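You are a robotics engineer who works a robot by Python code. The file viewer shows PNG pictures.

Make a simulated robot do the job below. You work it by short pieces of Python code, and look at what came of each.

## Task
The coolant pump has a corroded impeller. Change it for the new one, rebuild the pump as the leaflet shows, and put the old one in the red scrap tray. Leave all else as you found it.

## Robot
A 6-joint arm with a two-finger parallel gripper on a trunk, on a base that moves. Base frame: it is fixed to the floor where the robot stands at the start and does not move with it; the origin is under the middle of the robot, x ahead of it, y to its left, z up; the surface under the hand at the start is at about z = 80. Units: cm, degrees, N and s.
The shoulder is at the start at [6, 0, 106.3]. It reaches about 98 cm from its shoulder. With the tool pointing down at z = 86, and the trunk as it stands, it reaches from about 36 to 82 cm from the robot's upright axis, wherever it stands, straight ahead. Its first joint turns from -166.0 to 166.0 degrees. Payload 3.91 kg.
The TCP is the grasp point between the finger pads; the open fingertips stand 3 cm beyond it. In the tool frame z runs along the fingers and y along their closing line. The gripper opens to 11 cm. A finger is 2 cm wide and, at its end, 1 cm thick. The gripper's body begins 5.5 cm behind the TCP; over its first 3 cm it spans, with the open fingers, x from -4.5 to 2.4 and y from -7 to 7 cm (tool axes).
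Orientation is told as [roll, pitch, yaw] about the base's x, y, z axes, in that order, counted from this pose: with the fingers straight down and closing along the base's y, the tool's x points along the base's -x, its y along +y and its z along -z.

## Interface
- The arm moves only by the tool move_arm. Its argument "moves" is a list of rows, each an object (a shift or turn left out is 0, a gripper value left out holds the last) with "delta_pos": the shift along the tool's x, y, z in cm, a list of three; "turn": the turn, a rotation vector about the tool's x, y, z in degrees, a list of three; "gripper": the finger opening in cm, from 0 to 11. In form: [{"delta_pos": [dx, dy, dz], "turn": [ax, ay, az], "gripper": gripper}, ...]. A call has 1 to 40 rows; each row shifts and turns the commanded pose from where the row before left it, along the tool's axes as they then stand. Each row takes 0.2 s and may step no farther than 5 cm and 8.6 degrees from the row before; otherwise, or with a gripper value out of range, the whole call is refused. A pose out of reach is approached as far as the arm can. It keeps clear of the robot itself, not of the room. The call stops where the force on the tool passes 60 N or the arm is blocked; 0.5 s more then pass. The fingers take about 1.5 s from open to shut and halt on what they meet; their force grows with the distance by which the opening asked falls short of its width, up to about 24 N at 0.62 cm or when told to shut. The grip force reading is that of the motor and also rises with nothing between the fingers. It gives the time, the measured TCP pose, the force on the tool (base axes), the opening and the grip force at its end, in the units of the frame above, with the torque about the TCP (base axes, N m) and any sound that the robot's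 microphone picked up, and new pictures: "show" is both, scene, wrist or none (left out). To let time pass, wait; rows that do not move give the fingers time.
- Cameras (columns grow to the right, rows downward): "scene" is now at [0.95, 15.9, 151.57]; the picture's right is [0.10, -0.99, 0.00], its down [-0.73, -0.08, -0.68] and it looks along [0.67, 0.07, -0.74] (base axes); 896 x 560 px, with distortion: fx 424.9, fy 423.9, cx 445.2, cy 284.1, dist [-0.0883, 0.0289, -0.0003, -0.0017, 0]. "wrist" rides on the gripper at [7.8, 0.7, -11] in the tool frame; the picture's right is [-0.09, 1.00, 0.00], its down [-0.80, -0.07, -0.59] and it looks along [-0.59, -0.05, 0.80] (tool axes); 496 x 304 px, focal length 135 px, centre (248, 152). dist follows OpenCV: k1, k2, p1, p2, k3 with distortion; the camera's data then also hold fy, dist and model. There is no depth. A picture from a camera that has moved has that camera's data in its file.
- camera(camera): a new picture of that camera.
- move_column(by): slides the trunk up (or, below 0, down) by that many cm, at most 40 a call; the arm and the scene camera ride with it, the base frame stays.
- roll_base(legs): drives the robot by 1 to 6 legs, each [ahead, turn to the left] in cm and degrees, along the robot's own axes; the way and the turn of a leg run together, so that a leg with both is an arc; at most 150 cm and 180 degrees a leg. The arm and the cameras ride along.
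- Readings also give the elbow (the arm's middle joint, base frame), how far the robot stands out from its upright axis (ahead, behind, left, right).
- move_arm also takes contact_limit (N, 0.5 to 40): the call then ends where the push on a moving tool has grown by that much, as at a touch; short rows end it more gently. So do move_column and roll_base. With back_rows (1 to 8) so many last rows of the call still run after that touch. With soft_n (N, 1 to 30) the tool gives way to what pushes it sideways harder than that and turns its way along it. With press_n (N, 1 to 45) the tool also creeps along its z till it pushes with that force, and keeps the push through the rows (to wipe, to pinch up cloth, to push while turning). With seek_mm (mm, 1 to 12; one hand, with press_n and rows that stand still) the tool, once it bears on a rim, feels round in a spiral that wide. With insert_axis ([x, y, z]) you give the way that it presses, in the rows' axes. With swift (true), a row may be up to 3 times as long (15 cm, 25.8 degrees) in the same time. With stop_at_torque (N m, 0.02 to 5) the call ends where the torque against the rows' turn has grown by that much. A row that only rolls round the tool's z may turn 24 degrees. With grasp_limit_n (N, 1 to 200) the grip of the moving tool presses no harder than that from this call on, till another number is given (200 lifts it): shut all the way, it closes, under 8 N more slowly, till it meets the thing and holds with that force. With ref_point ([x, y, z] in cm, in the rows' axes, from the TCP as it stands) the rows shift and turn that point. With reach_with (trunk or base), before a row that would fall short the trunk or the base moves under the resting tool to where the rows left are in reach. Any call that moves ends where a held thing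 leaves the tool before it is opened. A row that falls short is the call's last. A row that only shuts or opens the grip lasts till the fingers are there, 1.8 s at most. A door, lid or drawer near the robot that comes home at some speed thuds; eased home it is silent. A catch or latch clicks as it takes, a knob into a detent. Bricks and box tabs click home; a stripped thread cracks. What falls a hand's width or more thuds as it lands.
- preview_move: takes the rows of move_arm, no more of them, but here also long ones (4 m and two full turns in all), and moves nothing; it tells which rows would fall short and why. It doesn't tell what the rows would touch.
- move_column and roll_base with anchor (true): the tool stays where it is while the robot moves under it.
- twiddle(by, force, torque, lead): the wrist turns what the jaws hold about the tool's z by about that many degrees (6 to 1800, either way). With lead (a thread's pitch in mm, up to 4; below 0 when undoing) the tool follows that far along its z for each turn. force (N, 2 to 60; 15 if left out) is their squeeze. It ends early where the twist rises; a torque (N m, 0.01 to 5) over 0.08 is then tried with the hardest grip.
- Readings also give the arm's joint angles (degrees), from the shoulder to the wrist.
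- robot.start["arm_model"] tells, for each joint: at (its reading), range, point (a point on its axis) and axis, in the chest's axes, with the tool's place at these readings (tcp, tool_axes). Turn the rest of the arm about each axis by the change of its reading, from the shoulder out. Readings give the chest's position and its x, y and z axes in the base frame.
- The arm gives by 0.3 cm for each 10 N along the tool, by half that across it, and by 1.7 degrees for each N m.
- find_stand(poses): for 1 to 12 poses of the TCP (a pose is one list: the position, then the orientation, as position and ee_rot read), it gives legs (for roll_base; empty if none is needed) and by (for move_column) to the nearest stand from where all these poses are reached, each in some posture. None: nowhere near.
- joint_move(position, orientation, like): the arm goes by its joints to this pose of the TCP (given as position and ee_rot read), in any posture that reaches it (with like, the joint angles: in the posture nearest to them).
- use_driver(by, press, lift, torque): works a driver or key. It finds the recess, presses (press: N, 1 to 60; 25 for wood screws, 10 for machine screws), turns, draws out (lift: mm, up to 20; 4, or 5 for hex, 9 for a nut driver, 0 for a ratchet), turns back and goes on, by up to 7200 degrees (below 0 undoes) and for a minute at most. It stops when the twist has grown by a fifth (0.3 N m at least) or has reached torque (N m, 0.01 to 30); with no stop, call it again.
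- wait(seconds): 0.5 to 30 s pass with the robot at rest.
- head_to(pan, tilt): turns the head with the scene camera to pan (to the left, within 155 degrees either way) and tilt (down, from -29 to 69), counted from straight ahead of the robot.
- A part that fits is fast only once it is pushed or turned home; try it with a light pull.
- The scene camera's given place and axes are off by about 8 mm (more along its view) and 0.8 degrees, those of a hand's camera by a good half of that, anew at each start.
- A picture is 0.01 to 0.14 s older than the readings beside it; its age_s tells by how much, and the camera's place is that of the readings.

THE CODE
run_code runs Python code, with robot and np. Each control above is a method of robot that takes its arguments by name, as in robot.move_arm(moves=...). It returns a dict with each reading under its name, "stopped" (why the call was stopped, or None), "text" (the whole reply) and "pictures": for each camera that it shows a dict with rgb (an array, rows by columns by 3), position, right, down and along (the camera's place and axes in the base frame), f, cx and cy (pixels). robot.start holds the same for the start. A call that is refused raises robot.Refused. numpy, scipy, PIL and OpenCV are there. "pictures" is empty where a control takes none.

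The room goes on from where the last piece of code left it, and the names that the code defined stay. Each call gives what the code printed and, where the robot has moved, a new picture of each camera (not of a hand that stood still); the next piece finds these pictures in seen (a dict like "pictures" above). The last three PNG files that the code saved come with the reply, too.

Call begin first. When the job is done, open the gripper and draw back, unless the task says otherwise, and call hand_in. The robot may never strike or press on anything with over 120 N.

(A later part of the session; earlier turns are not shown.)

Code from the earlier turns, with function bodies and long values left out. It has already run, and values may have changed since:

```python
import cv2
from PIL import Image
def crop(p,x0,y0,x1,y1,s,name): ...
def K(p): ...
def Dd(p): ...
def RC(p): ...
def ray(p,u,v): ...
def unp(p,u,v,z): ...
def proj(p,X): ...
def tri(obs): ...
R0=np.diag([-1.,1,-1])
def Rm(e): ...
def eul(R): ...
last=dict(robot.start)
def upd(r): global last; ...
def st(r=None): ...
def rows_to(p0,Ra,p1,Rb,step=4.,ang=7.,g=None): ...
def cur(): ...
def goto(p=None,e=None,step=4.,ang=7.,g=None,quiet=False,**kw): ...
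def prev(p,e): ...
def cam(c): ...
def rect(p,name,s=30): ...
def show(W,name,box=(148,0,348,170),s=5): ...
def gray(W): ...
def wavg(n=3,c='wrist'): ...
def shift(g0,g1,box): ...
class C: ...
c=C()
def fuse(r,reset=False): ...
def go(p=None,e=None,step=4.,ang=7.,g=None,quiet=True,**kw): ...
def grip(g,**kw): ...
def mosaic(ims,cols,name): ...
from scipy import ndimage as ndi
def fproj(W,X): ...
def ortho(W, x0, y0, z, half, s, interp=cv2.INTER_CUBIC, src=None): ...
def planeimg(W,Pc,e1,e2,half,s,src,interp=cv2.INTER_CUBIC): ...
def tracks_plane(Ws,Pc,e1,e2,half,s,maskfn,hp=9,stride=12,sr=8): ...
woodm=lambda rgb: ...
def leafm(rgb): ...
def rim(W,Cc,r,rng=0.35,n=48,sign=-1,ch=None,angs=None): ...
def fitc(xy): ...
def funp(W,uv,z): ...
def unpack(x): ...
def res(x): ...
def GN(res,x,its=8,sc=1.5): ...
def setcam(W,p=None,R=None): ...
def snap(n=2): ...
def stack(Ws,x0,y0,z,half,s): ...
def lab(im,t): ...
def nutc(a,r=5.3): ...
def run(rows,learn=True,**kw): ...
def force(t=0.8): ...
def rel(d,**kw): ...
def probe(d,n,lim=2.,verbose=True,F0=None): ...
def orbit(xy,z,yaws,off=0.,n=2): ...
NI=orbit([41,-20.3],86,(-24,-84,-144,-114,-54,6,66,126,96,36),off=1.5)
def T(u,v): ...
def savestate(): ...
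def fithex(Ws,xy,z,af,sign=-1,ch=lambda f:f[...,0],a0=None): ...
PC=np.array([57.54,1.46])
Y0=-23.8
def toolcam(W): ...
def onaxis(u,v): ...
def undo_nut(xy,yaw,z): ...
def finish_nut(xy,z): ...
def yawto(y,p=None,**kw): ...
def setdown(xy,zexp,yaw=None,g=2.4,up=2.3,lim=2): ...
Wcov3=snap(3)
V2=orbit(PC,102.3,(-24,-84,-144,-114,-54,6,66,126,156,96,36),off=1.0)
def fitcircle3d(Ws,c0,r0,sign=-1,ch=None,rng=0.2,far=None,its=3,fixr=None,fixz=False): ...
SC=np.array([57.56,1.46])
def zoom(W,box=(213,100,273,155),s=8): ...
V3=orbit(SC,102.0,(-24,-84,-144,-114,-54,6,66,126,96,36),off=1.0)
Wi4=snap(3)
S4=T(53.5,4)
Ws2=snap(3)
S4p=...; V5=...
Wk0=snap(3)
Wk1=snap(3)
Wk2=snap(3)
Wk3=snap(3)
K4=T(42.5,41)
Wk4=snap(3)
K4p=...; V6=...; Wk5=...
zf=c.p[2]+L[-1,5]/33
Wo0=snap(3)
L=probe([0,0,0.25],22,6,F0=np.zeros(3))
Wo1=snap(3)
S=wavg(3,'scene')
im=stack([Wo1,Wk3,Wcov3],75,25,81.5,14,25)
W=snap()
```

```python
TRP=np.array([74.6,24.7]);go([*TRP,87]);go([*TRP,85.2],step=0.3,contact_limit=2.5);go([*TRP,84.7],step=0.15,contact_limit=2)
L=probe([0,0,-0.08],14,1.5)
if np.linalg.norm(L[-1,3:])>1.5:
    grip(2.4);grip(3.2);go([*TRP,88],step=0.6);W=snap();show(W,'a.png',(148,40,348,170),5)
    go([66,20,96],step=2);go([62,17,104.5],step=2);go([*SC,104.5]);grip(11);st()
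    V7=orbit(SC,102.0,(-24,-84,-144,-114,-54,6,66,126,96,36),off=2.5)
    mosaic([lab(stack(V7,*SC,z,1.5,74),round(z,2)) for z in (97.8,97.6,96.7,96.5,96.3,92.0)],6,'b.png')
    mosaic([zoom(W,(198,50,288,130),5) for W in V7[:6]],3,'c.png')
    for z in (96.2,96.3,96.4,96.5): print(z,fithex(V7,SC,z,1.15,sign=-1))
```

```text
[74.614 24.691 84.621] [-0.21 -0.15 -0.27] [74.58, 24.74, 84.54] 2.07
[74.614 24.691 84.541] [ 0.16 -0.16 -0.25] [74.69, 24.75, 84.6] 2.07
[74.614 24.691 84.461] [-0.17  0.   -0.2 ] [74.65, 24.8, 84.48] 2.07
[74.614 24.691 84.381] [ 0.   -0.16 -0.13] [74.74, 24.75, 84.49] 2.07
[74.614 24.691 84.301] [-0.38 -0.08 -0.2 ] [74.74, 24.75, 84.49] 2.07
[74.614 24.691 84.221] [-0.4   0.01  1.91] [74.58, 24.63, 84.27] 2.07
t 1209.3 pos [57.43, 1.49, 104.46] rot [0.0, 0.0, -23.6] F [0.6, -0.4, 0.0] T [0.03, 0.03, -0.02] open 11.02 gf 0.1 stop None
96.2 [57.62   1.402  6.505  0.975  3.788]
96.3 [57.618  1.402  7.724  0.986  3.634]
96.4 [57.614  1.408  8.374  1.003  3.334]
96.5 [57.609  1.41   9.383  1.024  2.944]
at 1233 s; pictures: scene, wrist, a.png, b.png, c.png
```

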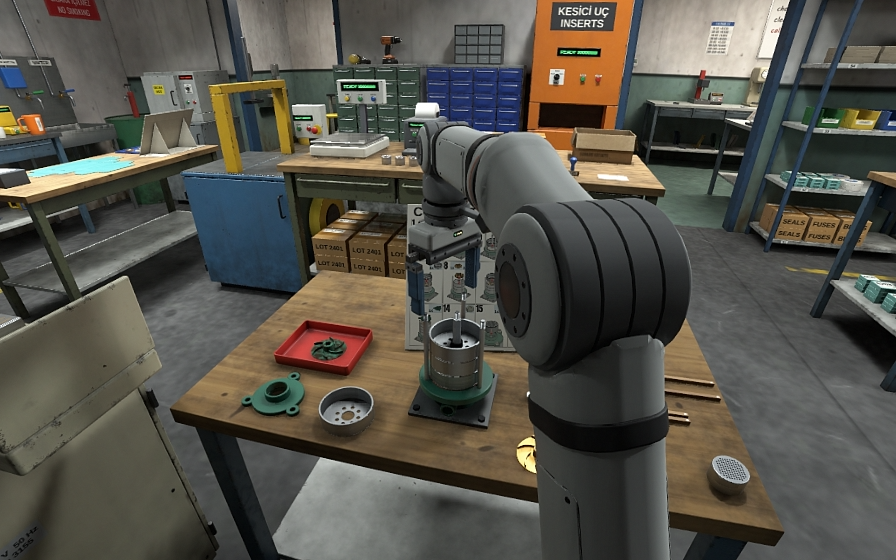

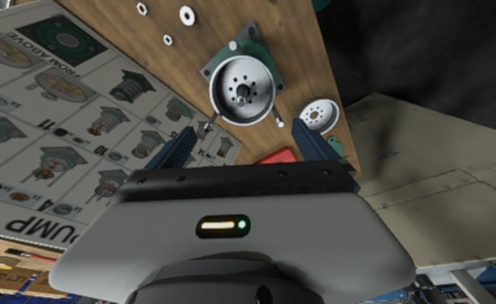

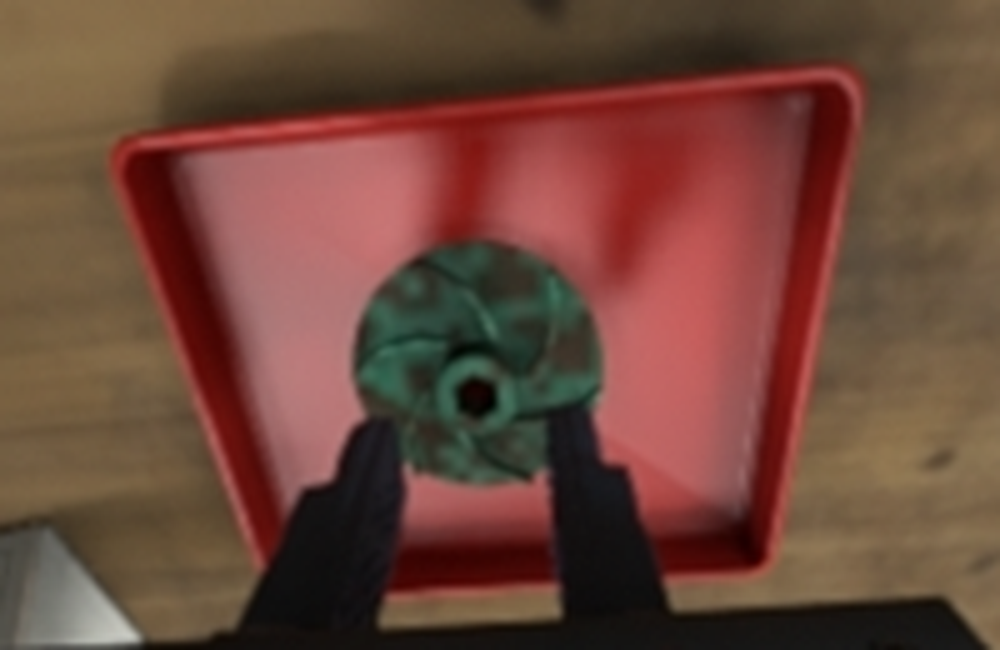

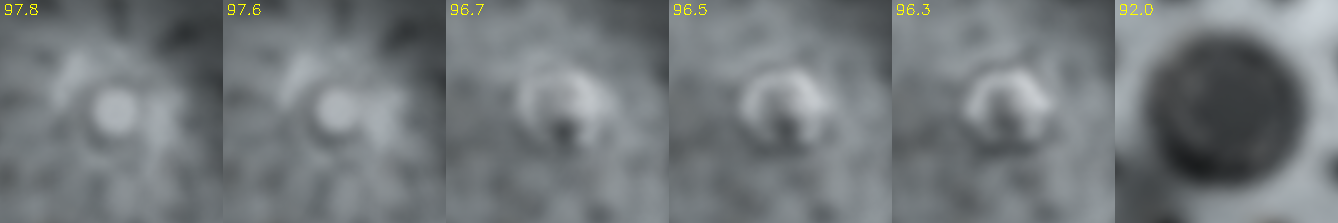

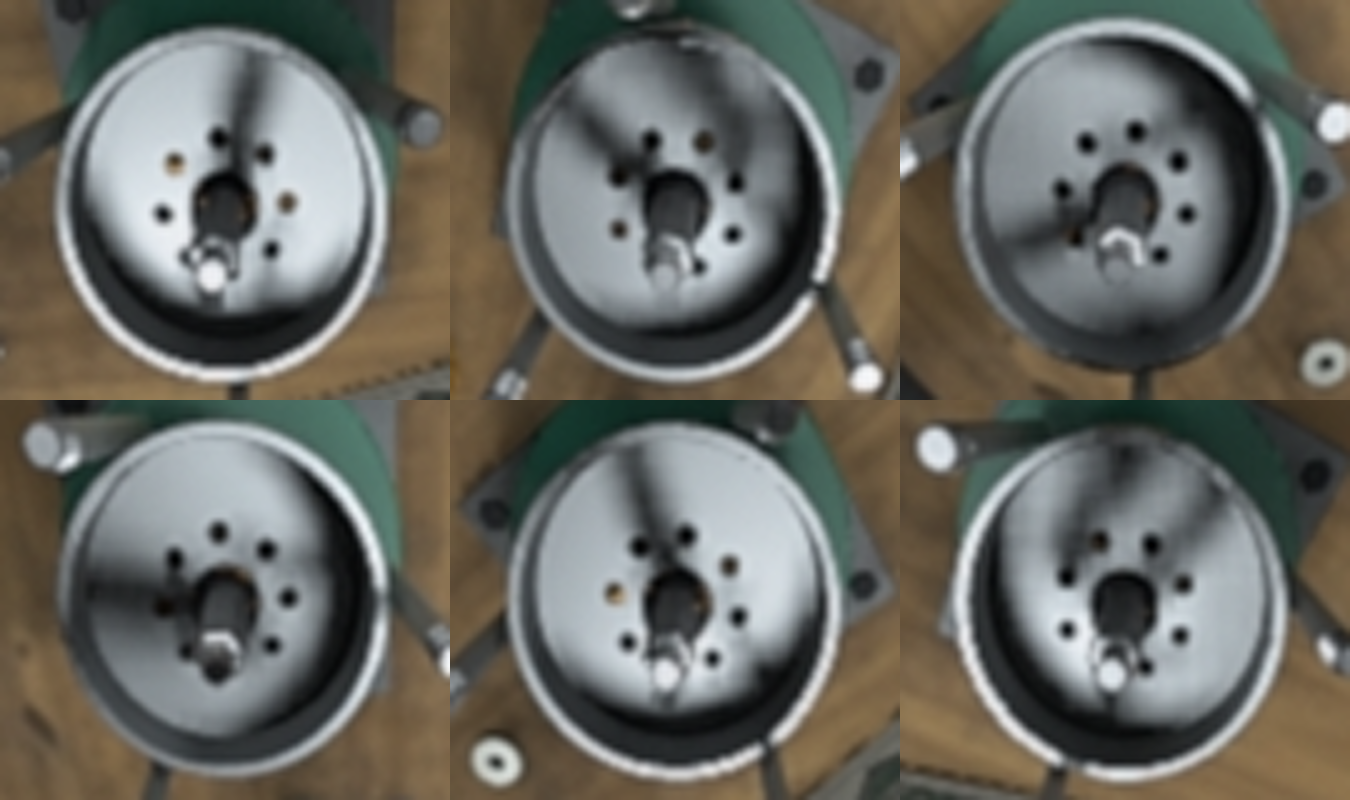

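```python
def polar(Ws,xy,z,r0=1.6,r1=3.3):
    rr=np.linspace(r0,r1,30);aa=np.radians(np.arange(0,360,0.5))
    X=np.stack(np.broadcast_arrays(xy[0]+rr[:,None]*np.cos(aa),xy[1]+rr[:,None]*np.sin(aa),z),-1);out=[]
    for W in Ws:
        uv=fproj(W,X);v=ndi.map_coordinates(np.log(W['flt'][...,0]+10),[uv[...,1],uv[...,0]],order=3)
        out.append(v-ndi.gaussian_filter1d(v,12,axis=1,mode='wrap'))
    return np.mean(out,0)
def relang(a,b):
    cc=np.array([np.sum(np.roll(a,k,1)*b) for k in range(720)]).reshape(6,120).sum(0);k=cc.argmax()
    d=0.5*(cc[k-1]-cc[(k+1)%120])/(cc[k-1]-2*cc[k]+cc[(k+1)%120]);return ((k+d)/2+30)%60-30
for dz in (0.3,0.55,0.8): print(dz,relang(polar(V3,[57.57,1.43],94.82+dz),polar(NI,[40.93,-20.46],80+dz)),relang(polar(V2,[57.57,1.45],94.9+dz),polar(NI,[40.93,-20.46],80+dz)))
go([*SC,104.5],Y0);NC=np.array([40.93,-20.46]);go([*NC,104.5],-17.5);go([*NC,88],g=3.0);go([*NC,85.2],step=1)
Wn0=snap(3);print(fithex([Wn0],NC,81.62,1.15,sign=1),fitcircle3d([Wn0],[*NC,80.28],3.6,ch=lambda f:f[...,0]-f[...,2],fixz=True))
go([*NC,84.2],step=0.2,contact_limit=2.5)
L=probe([0,0,-0.08],10,1.5)
zf=c.p[2]+L[-1,5]/33;print('vanes',zf-3)
go([*NC,zf+0.32],learn=False);go([*NC,zf+0.13],learn=False);Wn1=snap(3)
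mosaic([zoom(w,(198,85,288,165),6) for w in (Wn0,Wn1)],2,'a.png')
```

```text
0.3 1.4199755117297173 7.015074915252626
0.55 -0.19168150424957275 5.9757061172276735
0.8 0.9181598648428917 5.769962295889854
[ 40.876 -20.57   10.312   1.075  12.981] [ 40.927 -20.599  80.28    3.645   0.02 ]
[ 40.937 -20.453  84.121] [ 0.26 -0.34  0.2 ] [40.92, -20.42, 84.1] 3.0
[ 40.937 -20.453  84.041] [-0.2  -0.11 -0.25] [40.92, -20.42, 84.1] 3.0
[ 40.937 -20.453  83.961] [ 0.09 -0.27 -0.16] [41.01, -20.37, 83.96] 3.0
[ 40.937 -20.453  83.881] [ 0.08 -0.41  0.38] [40.84, -20.39, 83.78] 3.04
[ 40.937 -20.453  83.801] [-0.22  0.01  2.84] [40.84, -20.39, 83.77] 3.04
vanes 80.8867272727273
at 1251 s; pictures: scene, wrist, a.png
```

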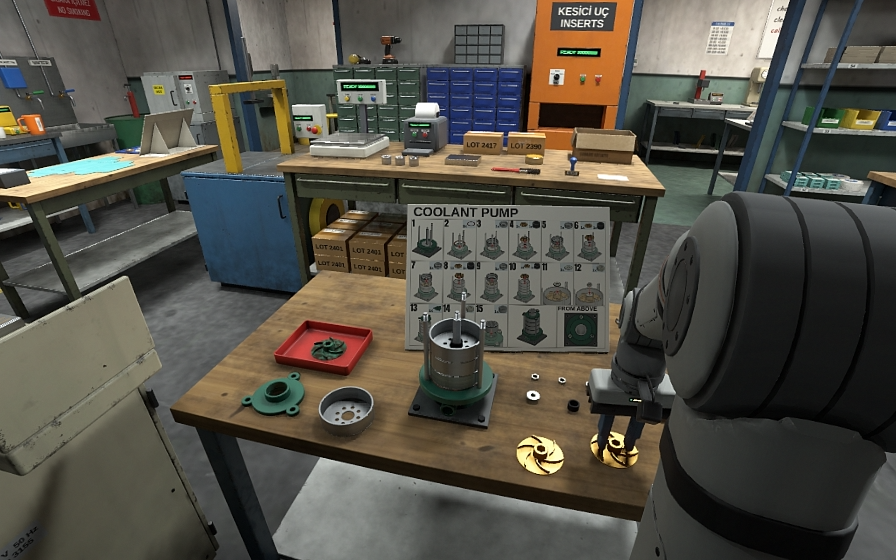

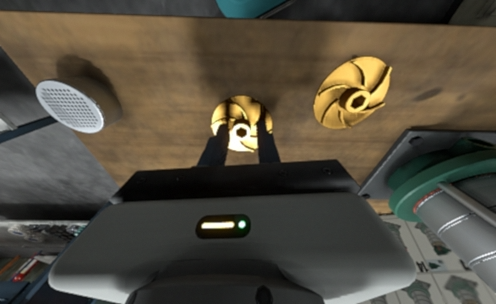

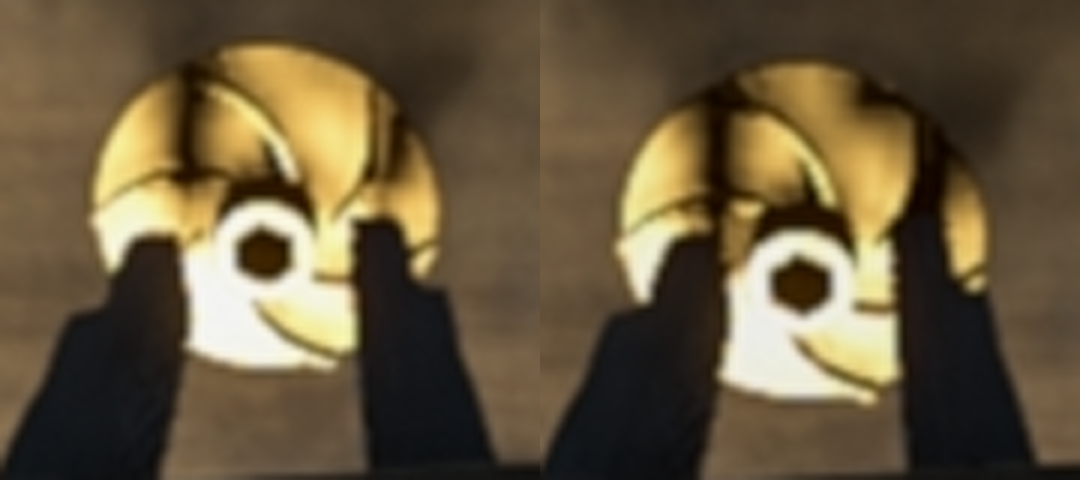

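```python
grip(0,grasp_limit_n=200);st();NIz=c.p[2];go([*NC,86],step=0.4);print(force());Wn2=snap(3)
def intool(W):
    V=dict(W);return setcam(V,np.zeros(3),R0)
def hubfit(W,zb):   # zb: impeller bottom relative to the TCP
    V=intool(W)
    return fithex([V],[0,0],zb+1.62,1.15,sign=1)
print('new',hubfit(Wn2,80-NIz),'\nold4',hubfit(Wi4,-3.93),'\nold3',hubfit(Wo1,-4.0))
go([*NC,104.5]);SC=np.array([57.54,1.45]);go([*SC,104.5],Y0);go([*SC,102.6],step=0.5);st()
Wn3=snap(3);print('new',hubfit(Wn3,80-NIz))
mosaic([zoom(w,(198,85,288,165),5) for w in (Wn2,Wn3,Wo1)],3,'a.png')
S=wavg(3,'scene');crop(S,410,260,510,360,8,'c.png')
```

```text
t 1251.4 pos [40.99, -20.37, 83.93] rot [0.2, -0.4, -17.4] F [0.8, -0.1, -0.3] T [-0.01, -0.01, -0.02] open 2.09 gf 24.0 stop None
[ 0.09  0.02 -0.96]
new [ 0.03  -0.015 29.107  1.109 12.32 ] 
old4 [ 0.028 -0.008 34.979  1.086 13.41 ] 
old3 [ 0.075 -0.014 30.262  1.171  2.728]
t 1259.1 pos [57.55, 1.49, 102.62] rot [-0.1, 0.1, -23.8] F [0.5, 0.4, -1.2] T [0.01, 0.0, 0.01] open 2.09 gf 24.4 stop None
new [ 0.033 -0.021 27.856  1.11  13.366]
at 1260 s; pictures: scene, wrist, a.png, c.png
```

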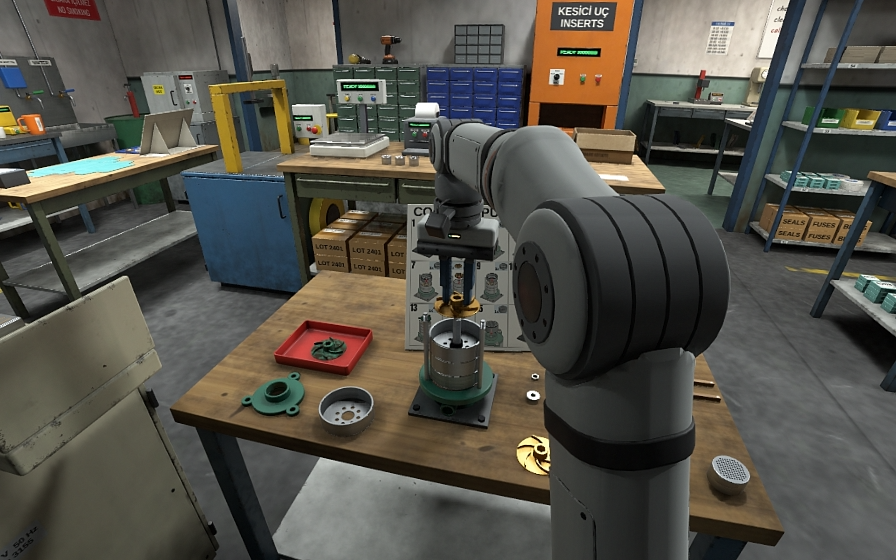

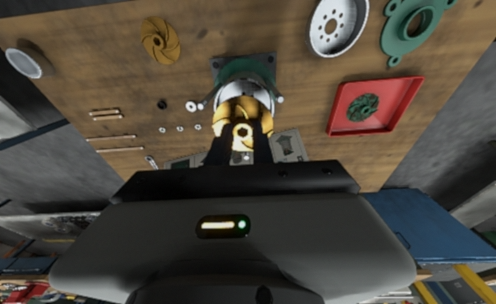

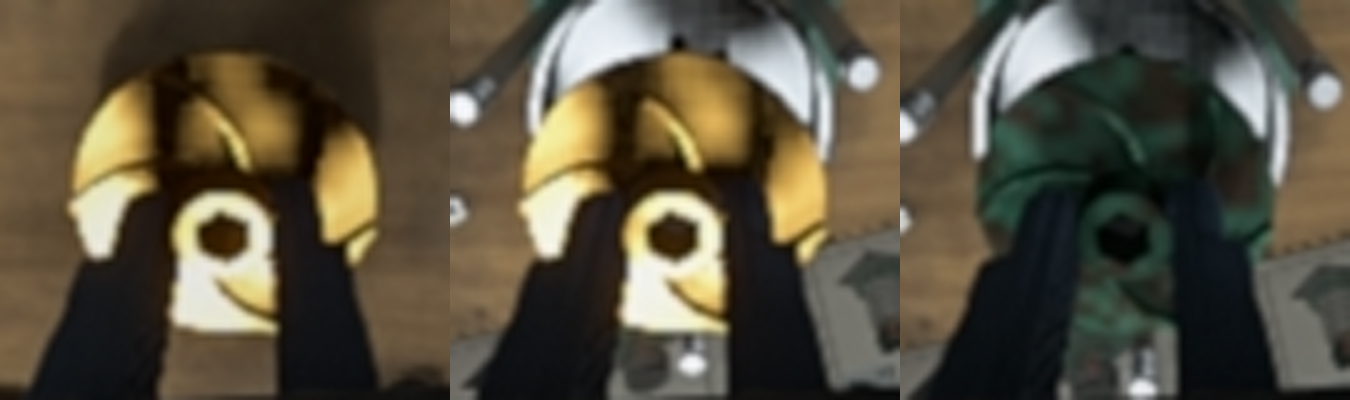

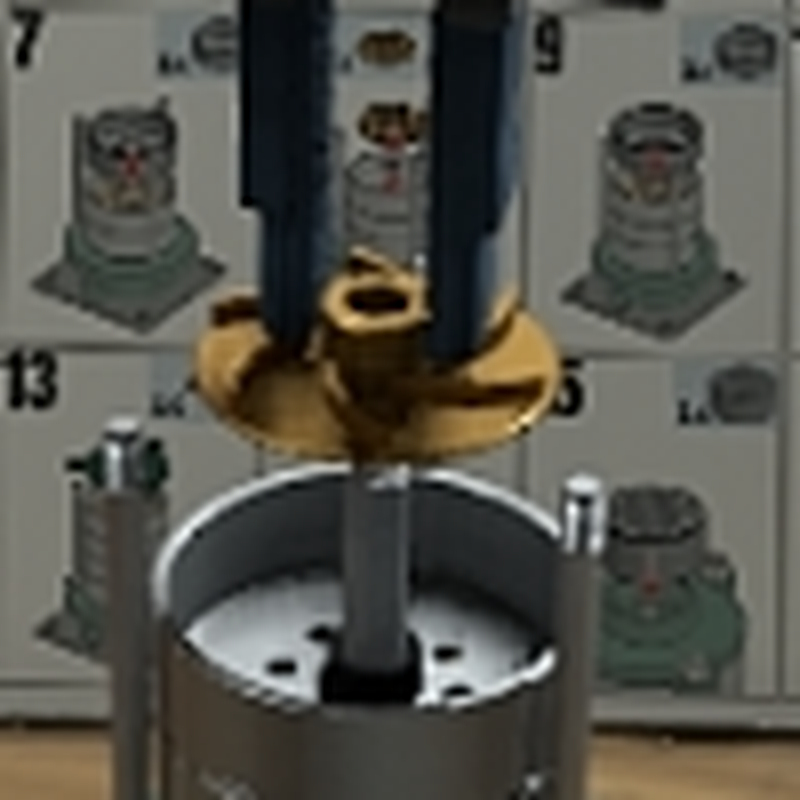

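```python
go([*SC,102.0],Y0+0.8,step=0.3);F0=force(1.5);print(F0)
r=go([*SC,100.8],step=0.15,contact_limit=2)
L=probe([0,0,-0.1],12,3.0,F0=F0)
```

```text
[ 0.09 -0.09 -1.2 ]
[ 57.545   1.451 100.702] [-0.1   0.   -0.15] [57.59, 1.43, 100.76] 2.09
[ 57.545   1.451 100.602] [-0.27 -0.01  0.11] [57.61, 1.46, 100.65] 2.09
[ 57.545   1.451 100.502] [ 0.05 -0.27  0.25] [57.59, 1.54, 100.47] 2.09
[ 57.545   1.451 100.402] [-0.2   0.17  0.04] [57.61, 1.54, 100.4] 2.09
[ 57.545   1.451 100.302] [-0.03  0.26  0.37] [57.61, 1.53, 100.35] 2.09
[ 57.545   1.451 100.202] [-0.18  0.01  0.13] [57.46, 1.57, 100.13] 2.09
[ 57.545   1.451 100.102] [-0.04  0.13 -0.04] [57.53, 1.51, 100.14] 2.09
[ 57.545   1.451 100.002] [-0.05 -0.22  0.32] [57.56, 1.6, 99.99] 2.09
[57.545  1.451 99.902] [-0.63  0.12  0.45] [57.64, 1.38, 99.84] 2.09
[57.545  1.451 99.802] [-0.6  -0.04  0.43] [57.58, 1.35, 99.8] 2.09
[57.545  1.451 99.702] [-0.65  0.06  0.25] [57.58, 1.44, 99.57] 2.09
[57.545  1.451 99.602] [-1.2   0.08  0.18] [57.61, 1.54, 99.52] 2.09
at 1279 s; pictures: scene, wrist
```

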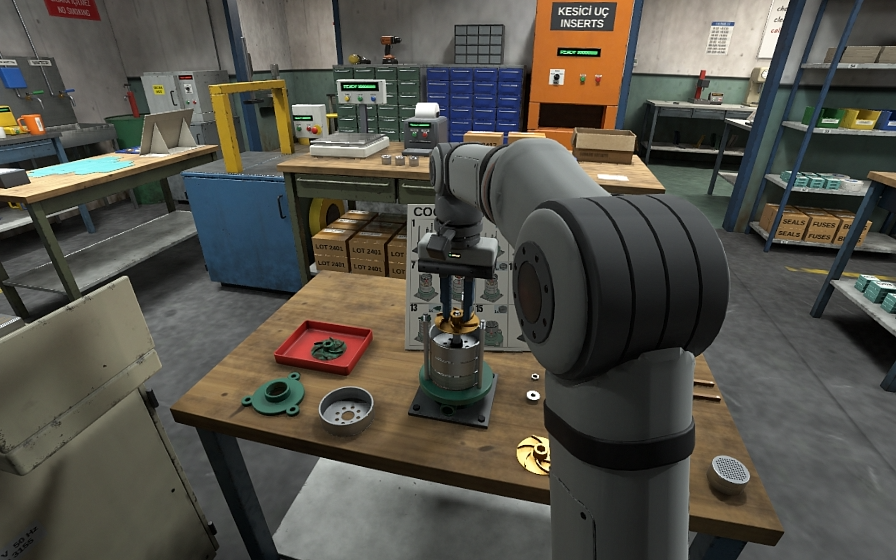

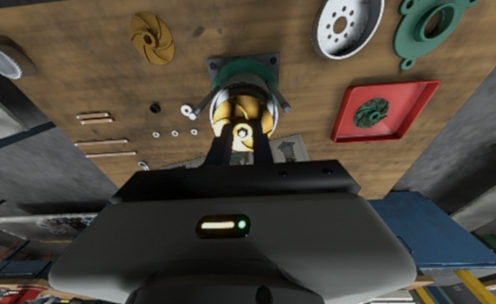

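```python
def slide(zend,F0,step=0.2,lim=3.5,fine=0.5,verbose=True):
    lat=np.zeros(3)
    while c.p[2]>zend:
        s_=step if c.p[2]-zend>fine+step else 0.08
        rel(lat+[0,0,-s_],learn=False);F=force(0.6)-F0
        lat=np.r_[np.clip(F[:2]/150*(abs(F[:2])>0.7),-0.03,0.03),0]
        if verbose: print(c.p,F,last['position'])
        if F[2]>lim or np.linalg.norm(F)>8: return F
    return None
F=slide(95.6,F0,fine=0.7)
W=snap(3);show(W,'a.png',(178,75,308,170),7)
```

```text
[57.545  1.451 99.402] [-0.85  0.13  0.19] [57.45, 1.43, 99.46]
[57.54   1.451 99.202] [-0.74  0.05  0.15] [57.55, 1.57, 99.25]
[57.535  1.451 99.002] [-0.77 -0.24  0.18] [57.56, 1.32, 98.97]
[57.53   1.451 98.802] [-1.09 -0.44  0.41] [57.73, 1.45, 98.77]
[57.522  1.451 98.602] [-0.57 -0.01  0.01] [57.59, 1.48, 98.69]
[57.522  1.451 98.402] [-0.96 -0.1   0.14] [57.58, 1.46, 98.4]
[57.516  1.451 98.202] [-1.08  0.04  0.52] [57.49, 1.42, 98.27]
[57.509  1.451 98.002] [-0.66  0.09  0.11] [57.61, 1.38, 98.04]
[57.509  1.451 97.802] [-0.53  0.34  0.01] [57.57, 1.52, 97.7]
[57.509  1.451 97.602] [-0.49 -0.13 -0.36] [57.53, 1.44, 97.6]
[57.509  1.451 97.402] [-0.56  0.03  0.24] [57.6, 1.5, 97.36]
[57.509  1.451 97.202] [-0.84 -0.3   0.27] [57.5, 1.42, 97.26]
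[57.503  1.451 97.002] [ 0.09  0.27 -0.06] [57.55, 1.49, 97.0]
[57.503  1.451 96.802] [-0.83  0.   -0.5 ] [57.64, 1.51, 96.75]
[57.498  1.451 96.602] [ 0.6   0.3  -0.33] [57.42, 1.43, 96.54]
[57.498  1.451 96.402] [0.15 0.01 0.28] [57.53, 1.48, 96.44]
[57.498  1.451 96.322] [-0.03  0.1   0.3 ] [57.55, 1.48, 96.37]
[57.498  1.451 96.242] [0.13 0.28 0.09] [57.52, 1.6, 96.26]
[57.498  1.451 96.162] [-0.15 -0.05  0.24] [57.58, 1.45, 96.05]
[57.498  1.451 96.082] [-0.87  0.4   0.26] [57.62, 1.48, 96.02]
[57.492  1.451 96.002] [ 0.95 -0.6   0.19] [57.53, 1.5, 95.96]
[57.498  1.451 95.922] [ 0.08 -0.29  1.03] [57.55, 1.5, 95.93]
[57.498  1.451 95.842] [0.43 0.31 3.93] [57.56, 1.51, 95.93]
at 1306 s; pictures: scene, wrist, a.png
```

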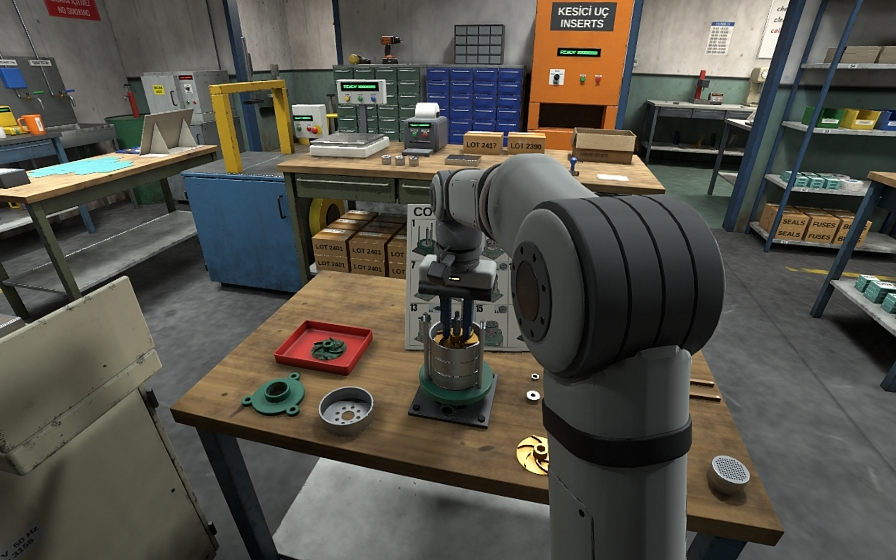

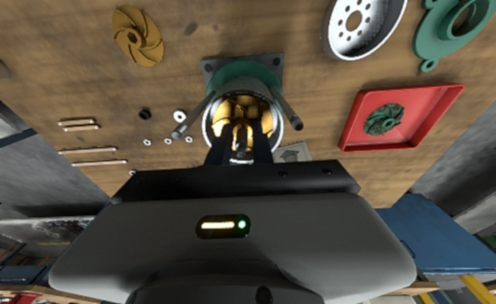

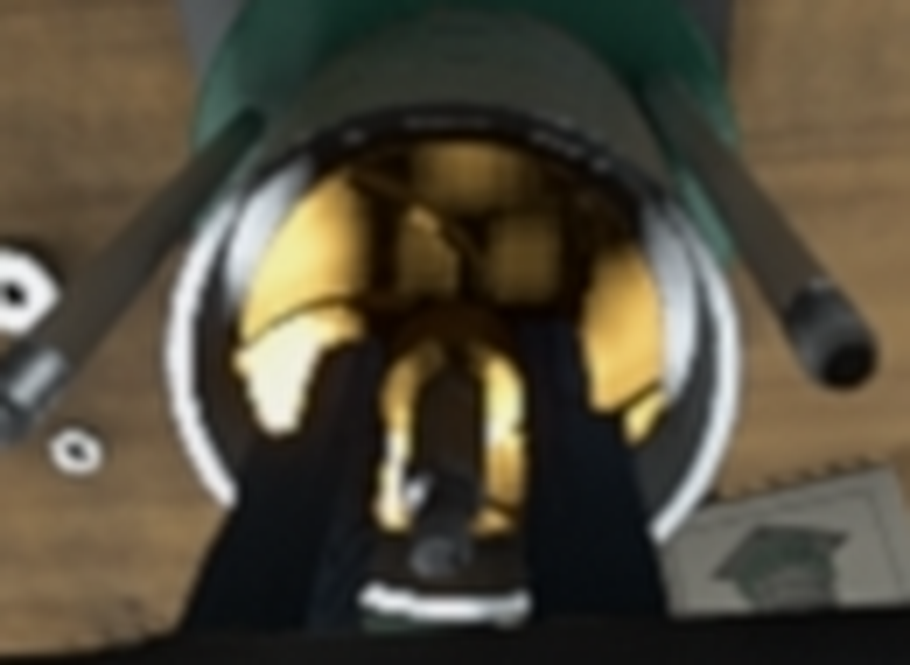

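```python
rel([0,0,0.06],learn=False);grip(2.4);grip(3.0);go([*c.p[:2],102],step=0.5,contact_limit=3);grip(11)
V8=orbit(SC,102.0,(-24,-84,-144,-54,6,66,126,36),off=2.5)
mosaic([lab(stack(V8,*SC,z,5,44),round(z,2)) for z in (93.55,92.7,92.2)],3,'a.png')
print('disc',fitcircle3d(V8,[*SC,92.2],3.6,ch=lambda f:f[...,0]-f[...,2]))
print('casing3',fitcircle3d(V8,[*PC,93.6],4.5,ch=lambda f:f[...,2],far=True),fitcircle3d(V8,[*PC,93.6],4.15,sign=1,ch=lambda f:f[...,2]))
print(fithex(V8,SC,96.45,1.15,sign=-1,ch=lambda f:f[...,2]))
go([*SC,104.5],Y0);go([*K4,104.5],g=10.2);go([*K4,88]);go([*K4p[:2],86.6],step=0.5);go([*K4p[:2],84.0],step=0.25,contact_limit=2.5,quiet=False)
Wk6=snap(3)
def holes(W,z):
    V=intool(W);g=V['flt'].mean(2);out=[]
    for k in range(8):
        a=np.radians(45*k);p0=np.array([1.87*np.cos(a),1.87*np.sin(a)])
        im=ortho(V,*p0,z,0.55,40,src=g.astype(np.float32));w=np.clip((im.max()+im.min())/2-im,0,None);n=im.shape[0]//2
        i,j=ndi.center_of_mass(w);out.append([p0[0]-(i-n)/40,p0[1]-(j-n)/40])
    out=np.array(out);m=out.mean(0);d=out-m
    return np.r_[m,np.hypot(*d.T).mean(),np.mean((np.degrees(np.arctan2(d[:,1],d[:,0]))+22.5)%45-22.5)]
for w in (Wk0,Wk1,Wk2,Wk4,Wk5,Wk6): print(holes(w,-3.75))
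mosaic([zoom(w,(178,75,308,170),5) for w in (Wk5,Wk6)],2,'b.png')
```

```text
disc [57.556  1.409 92.302  3.633  0.036]
casing3 [57.585  1.458 93.672  4.487  0.02 ] [57.58   1.472 93.472  4.169  0.025]
[57.587  1.414  3.633  1.084  6.113]
t 1342.3 pos [55.46, 20.46, 83.94] rot [-0.1, -0.2, -23.8] F [0.0, -0.2, -0.5] T [-0.02, 0.02, 0.01] open 10.23 gf 0.0 stop None
[-0.014 -0.001  1.841 -1.295]
[-0.011 -0.01   1.849 -1.378]
[ 0.01  -0.018  1.916 -0.096]
[ 0.011 -0.019  1.919 -0.027]
[ 0.026 -0.034  1.924  0.038]
[-0.009 -0.075  1.914 -0.106]
at 1343 s; pictures: scene, wrist, a.png, b.png
```

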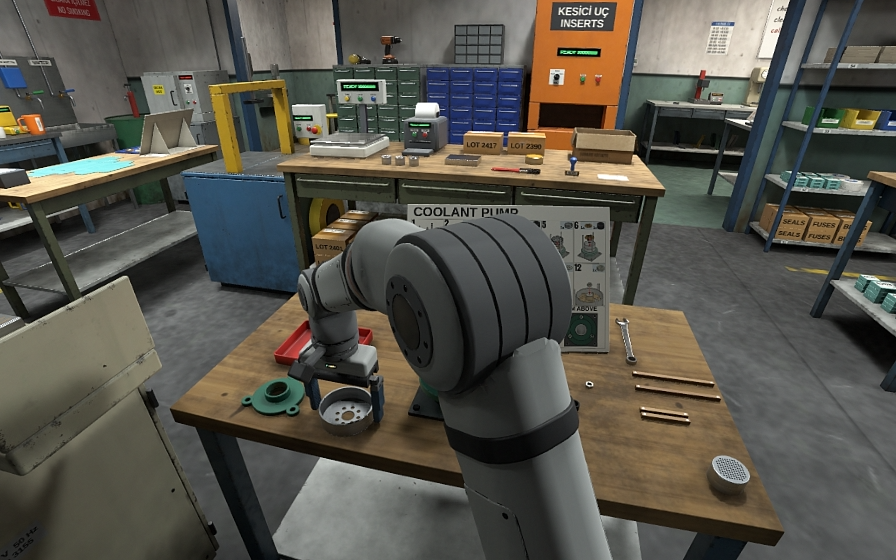

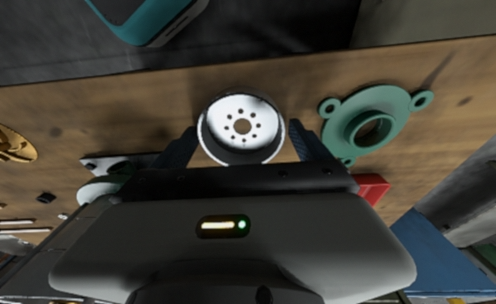

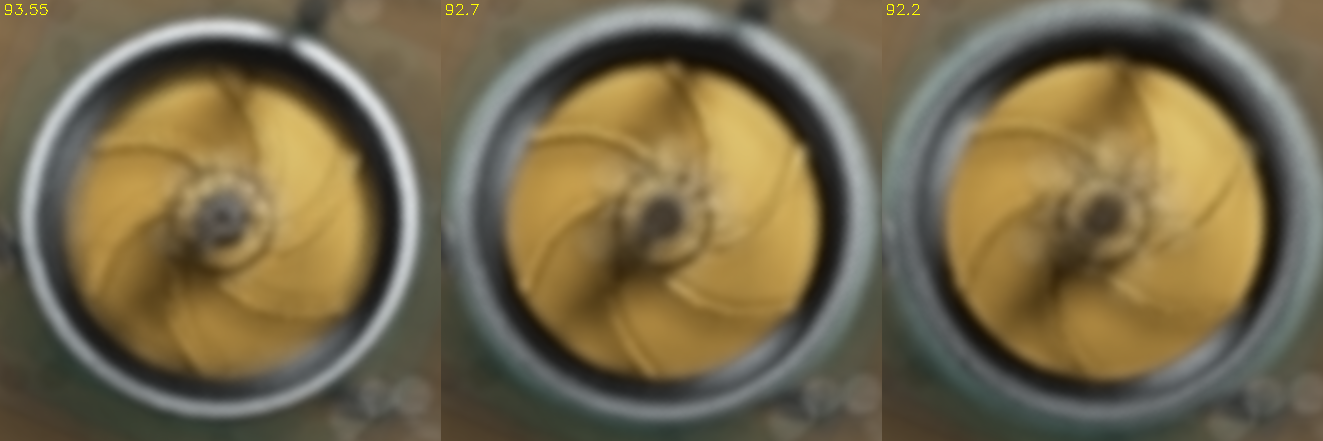

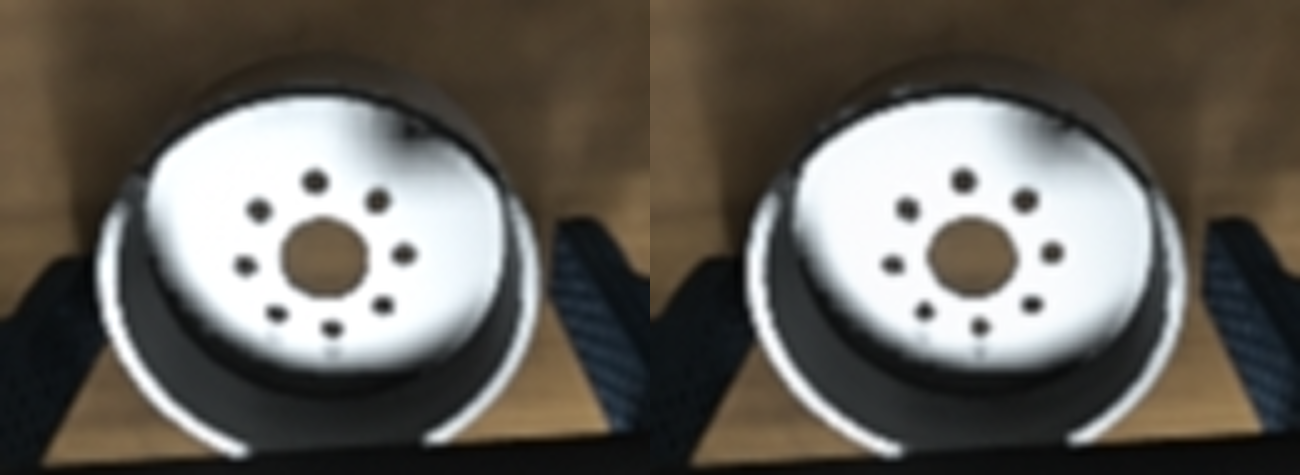

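```python
grip(0,grasp_limit_n=200);st();go([*c.p[:2],86],step=0.3);Wk7=snap(3);h=holes(Wk7,-3.75);print(h)
go([*c.p[:2],106],step=2.5)
def toolxy(d,yaw=None):
    a=np.radians(Y0 if yaw is None else yaw);return np.array([d[0]*np.cos(a)-d[1]*np.sin(a),d[0]*np.sin(a)+d[1]*np.cos(a)])
KT=np.array([57.53,1.48])-toolxy(h[:2]-[0.01,-0.018])
go([*KT,106],step=2.5);go([*KT,103.5],step=1);F0=force(1.5);print(F0);print(holes(snap(3),-3.75))
r=go([*KT,99.0],step=0.2,contact_limit=2)
if not r['stopped']: F=slide(97.2,F0,lim=5,fine=0.6)
W=snap(3);show(W,'a.png',(178,75,308,170),7)
S=wavg(3,'scene');crop(S,410,280,510,380,8,'c.png')
```

```text
t 1344.1 pos [55.48, 20.46, 83.95] rot [0.1, -0.2, -23.8] F [-0.3, -0.6, 0.3] T [-0.02, 0.03, 0.02] open 8.95 gf 24.0 stop None
[-0.004 -0.005  1.913 -0.204]
[ 0.14  0.02 -2.96]
[ 0.039 -0.025  1.918  0.792]
[57.529  1.467 98.796] [-0.31  0.14  0.01] [57.57, 1.41, 98.73]
[57.529  1.467 98.596] [-0.08  0.07  0.22] [57.5, 1.44, 98.44]
[57.529  1.467 98.396] [-0.06  0.08  0.11] [57.56, 1.51, 98.33]
[57.529  1.467 98.196] [ 0.08 -0.3   0.06] [57.5, 1.47, 98.07]
[57.529  1.467 97.996] [-0.08 -0.44  0.2 ] [57.51, 1.46, 97.83]
[57.529  1.467 97.916] [-0.03  0.2   0.05] [57.45, 1.59, 97.75]
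[57.529  1.467 97.836] [-0.12  0.01 -0.08] [57.48, 1.59, 97.72]
[57.529  1.467 97.756] [0.19 0.06 0.14] [57.49, 1.53, 97.64]
[57.529  1.467 97.676] [0.05 0.23 0.74] [57.39, 1.58, 97.47]
[57.529  1.467 97.596] [-0.02 -0.17  0.43] [57.39, 1.58, 97.47]
[57.529  1.467 97.516] [-0.23 -0.17  3.33] [57.4, 1.59, 97.46]
[57.529  1.467 97.436] [-0.16  0.21  5.83] [57.39, 1.58, 97.46]
at 1372 s; pictures: scene, wrist, a.png, c.png
```

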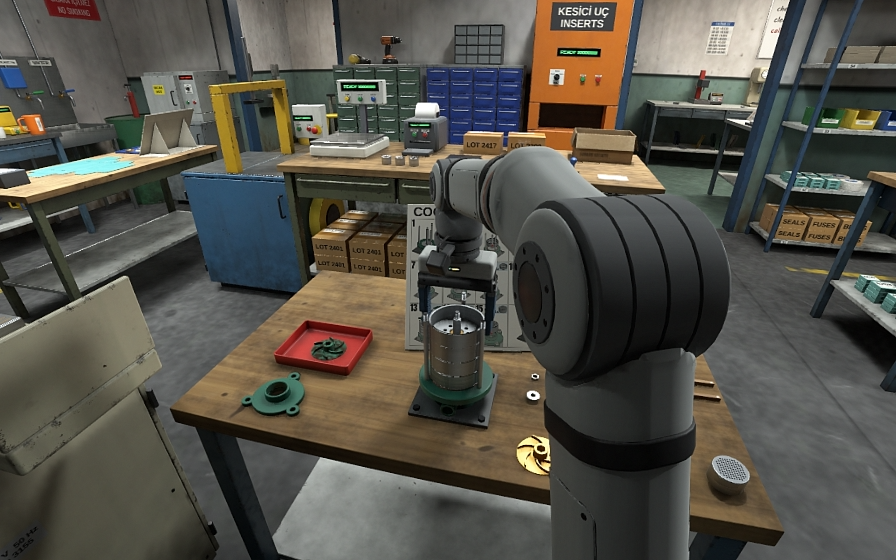

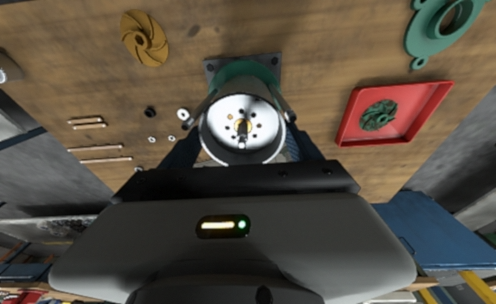

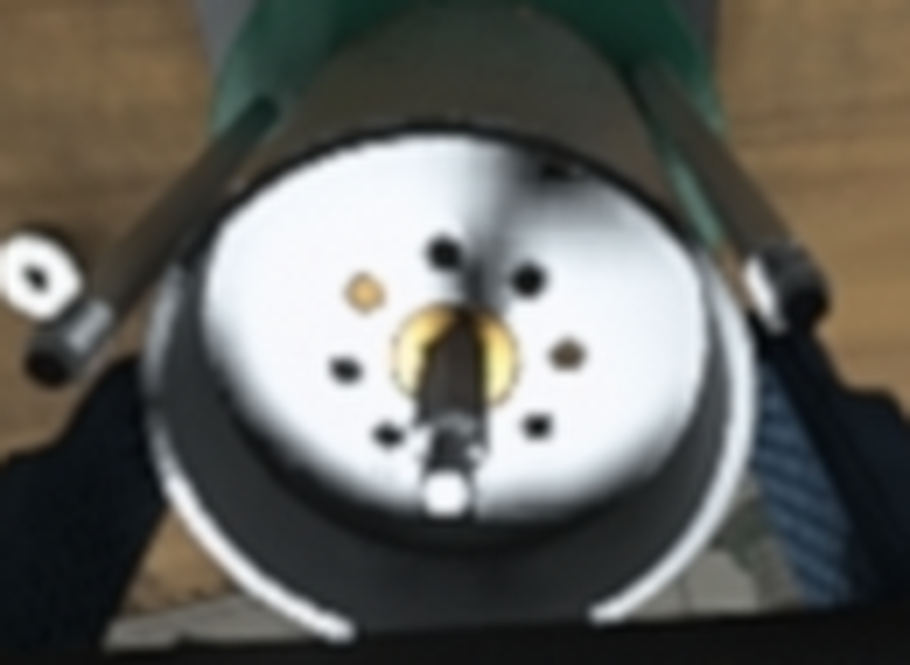

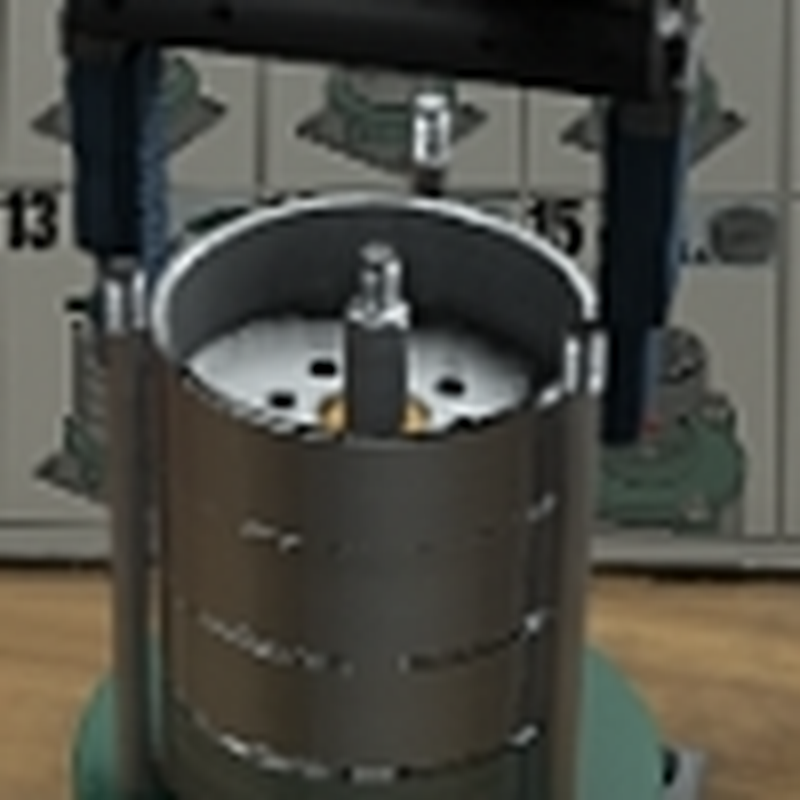

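```python
rel([0,0,0.08],learn=False);grip(9.4);grip(10.4);go([*c.p[:2],102.3],step=0.5,contact_limit=3);grip(11)
V9=orbit(SC,102.0,(-24,-84,-144,-54,6,66,126,36),off=2.5)
mosaic([lab(stack(V9,*SC,z,5,44),round(z,2)) for z in (96.5,93.85)]+[lab(stack(V5,*SC,93.85,5,44),'before')],3,'a.png')
for V in (V5,V9):
    print('casing',fitcircle3d(V,[*PC,96.5],4.5,ch=lambda f:f[...,2],far=True),fitcircle3d(V,[*PC,96.5],4.15,sign=1,ch=lambda f:f[...,2]))
    print('tip',fitcircle3d(V,[*SC,97.75],0.31,ch=lambda f:f[...,2],rng=0.12,fixz=True),fithex(V,SC,96.45,1.12,sign=-1,ch=lambda f:f[...,2]))
go([*SC,104.5],Y0);go([*S4,104.5],g=3.0);go([*S4,87]);go([*S4p[:2],85.2],step=0.5);go([*S4p[:2],83.43],step=0.2,contact_limit=2.5,quiet=False)
Ws4=snap(3);grip(0,grasp_limit_n=15);st();go([*c.p[:2],85],step=0.3);Ws5=snap(3)
for w in (Ws2,Ws4,Ws5): print(fitcircle3d([intool(w)],[0,0,-2.13],0.75,sign=1,fixz=True,rng=0.15))
mosaic([zoom(w,(213,105,273,155),7) for w in (Ws2,Ws4,Ws5)],3,'b.png')
```

```text
casing [57.522  1.512 96.464  4.471  0.018] [57.502  1.53  96.276  4.194  0.019]
tip [57.466  1.495 97.75   0.294  0.031] [57.503  1.469  9.129  1.068  3.354]
casing [57.481  1.501 96.591  4.461  0.018] [57.463  1.522 96.381  4.194  0.027]
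tip [57.572  1.468 97.75   0.279  0.02 ] [57.634  1.451  6.085  1.034  3.014]
t 1406.7 pos [50.49, -17.93, 83.46] rot [-0.1, 0.0, -23.7] F [-0.8, 0.0, 0.3] T [0.02, 0.01, 0.0] open 2.96 gf 0.1 stop None
t 1408.2 pos [50.5, -17.93, 83.45] rot [-0.1, 0.0, -23.7] F [0.0, -1.3, 0.5] T [0.01, 0.02, -0.01] open 1.93 gf 13.3 stop None
[-0.11  -0.017 -2.13   0.715  0.009]
[ 0.103 -0.056 -2.13   0.701  0.012]
[ 0.011 -0.015 -2.13   0.741  0.003]
at 1410 s; pictures: scene, wrist, a.png, b.png
```

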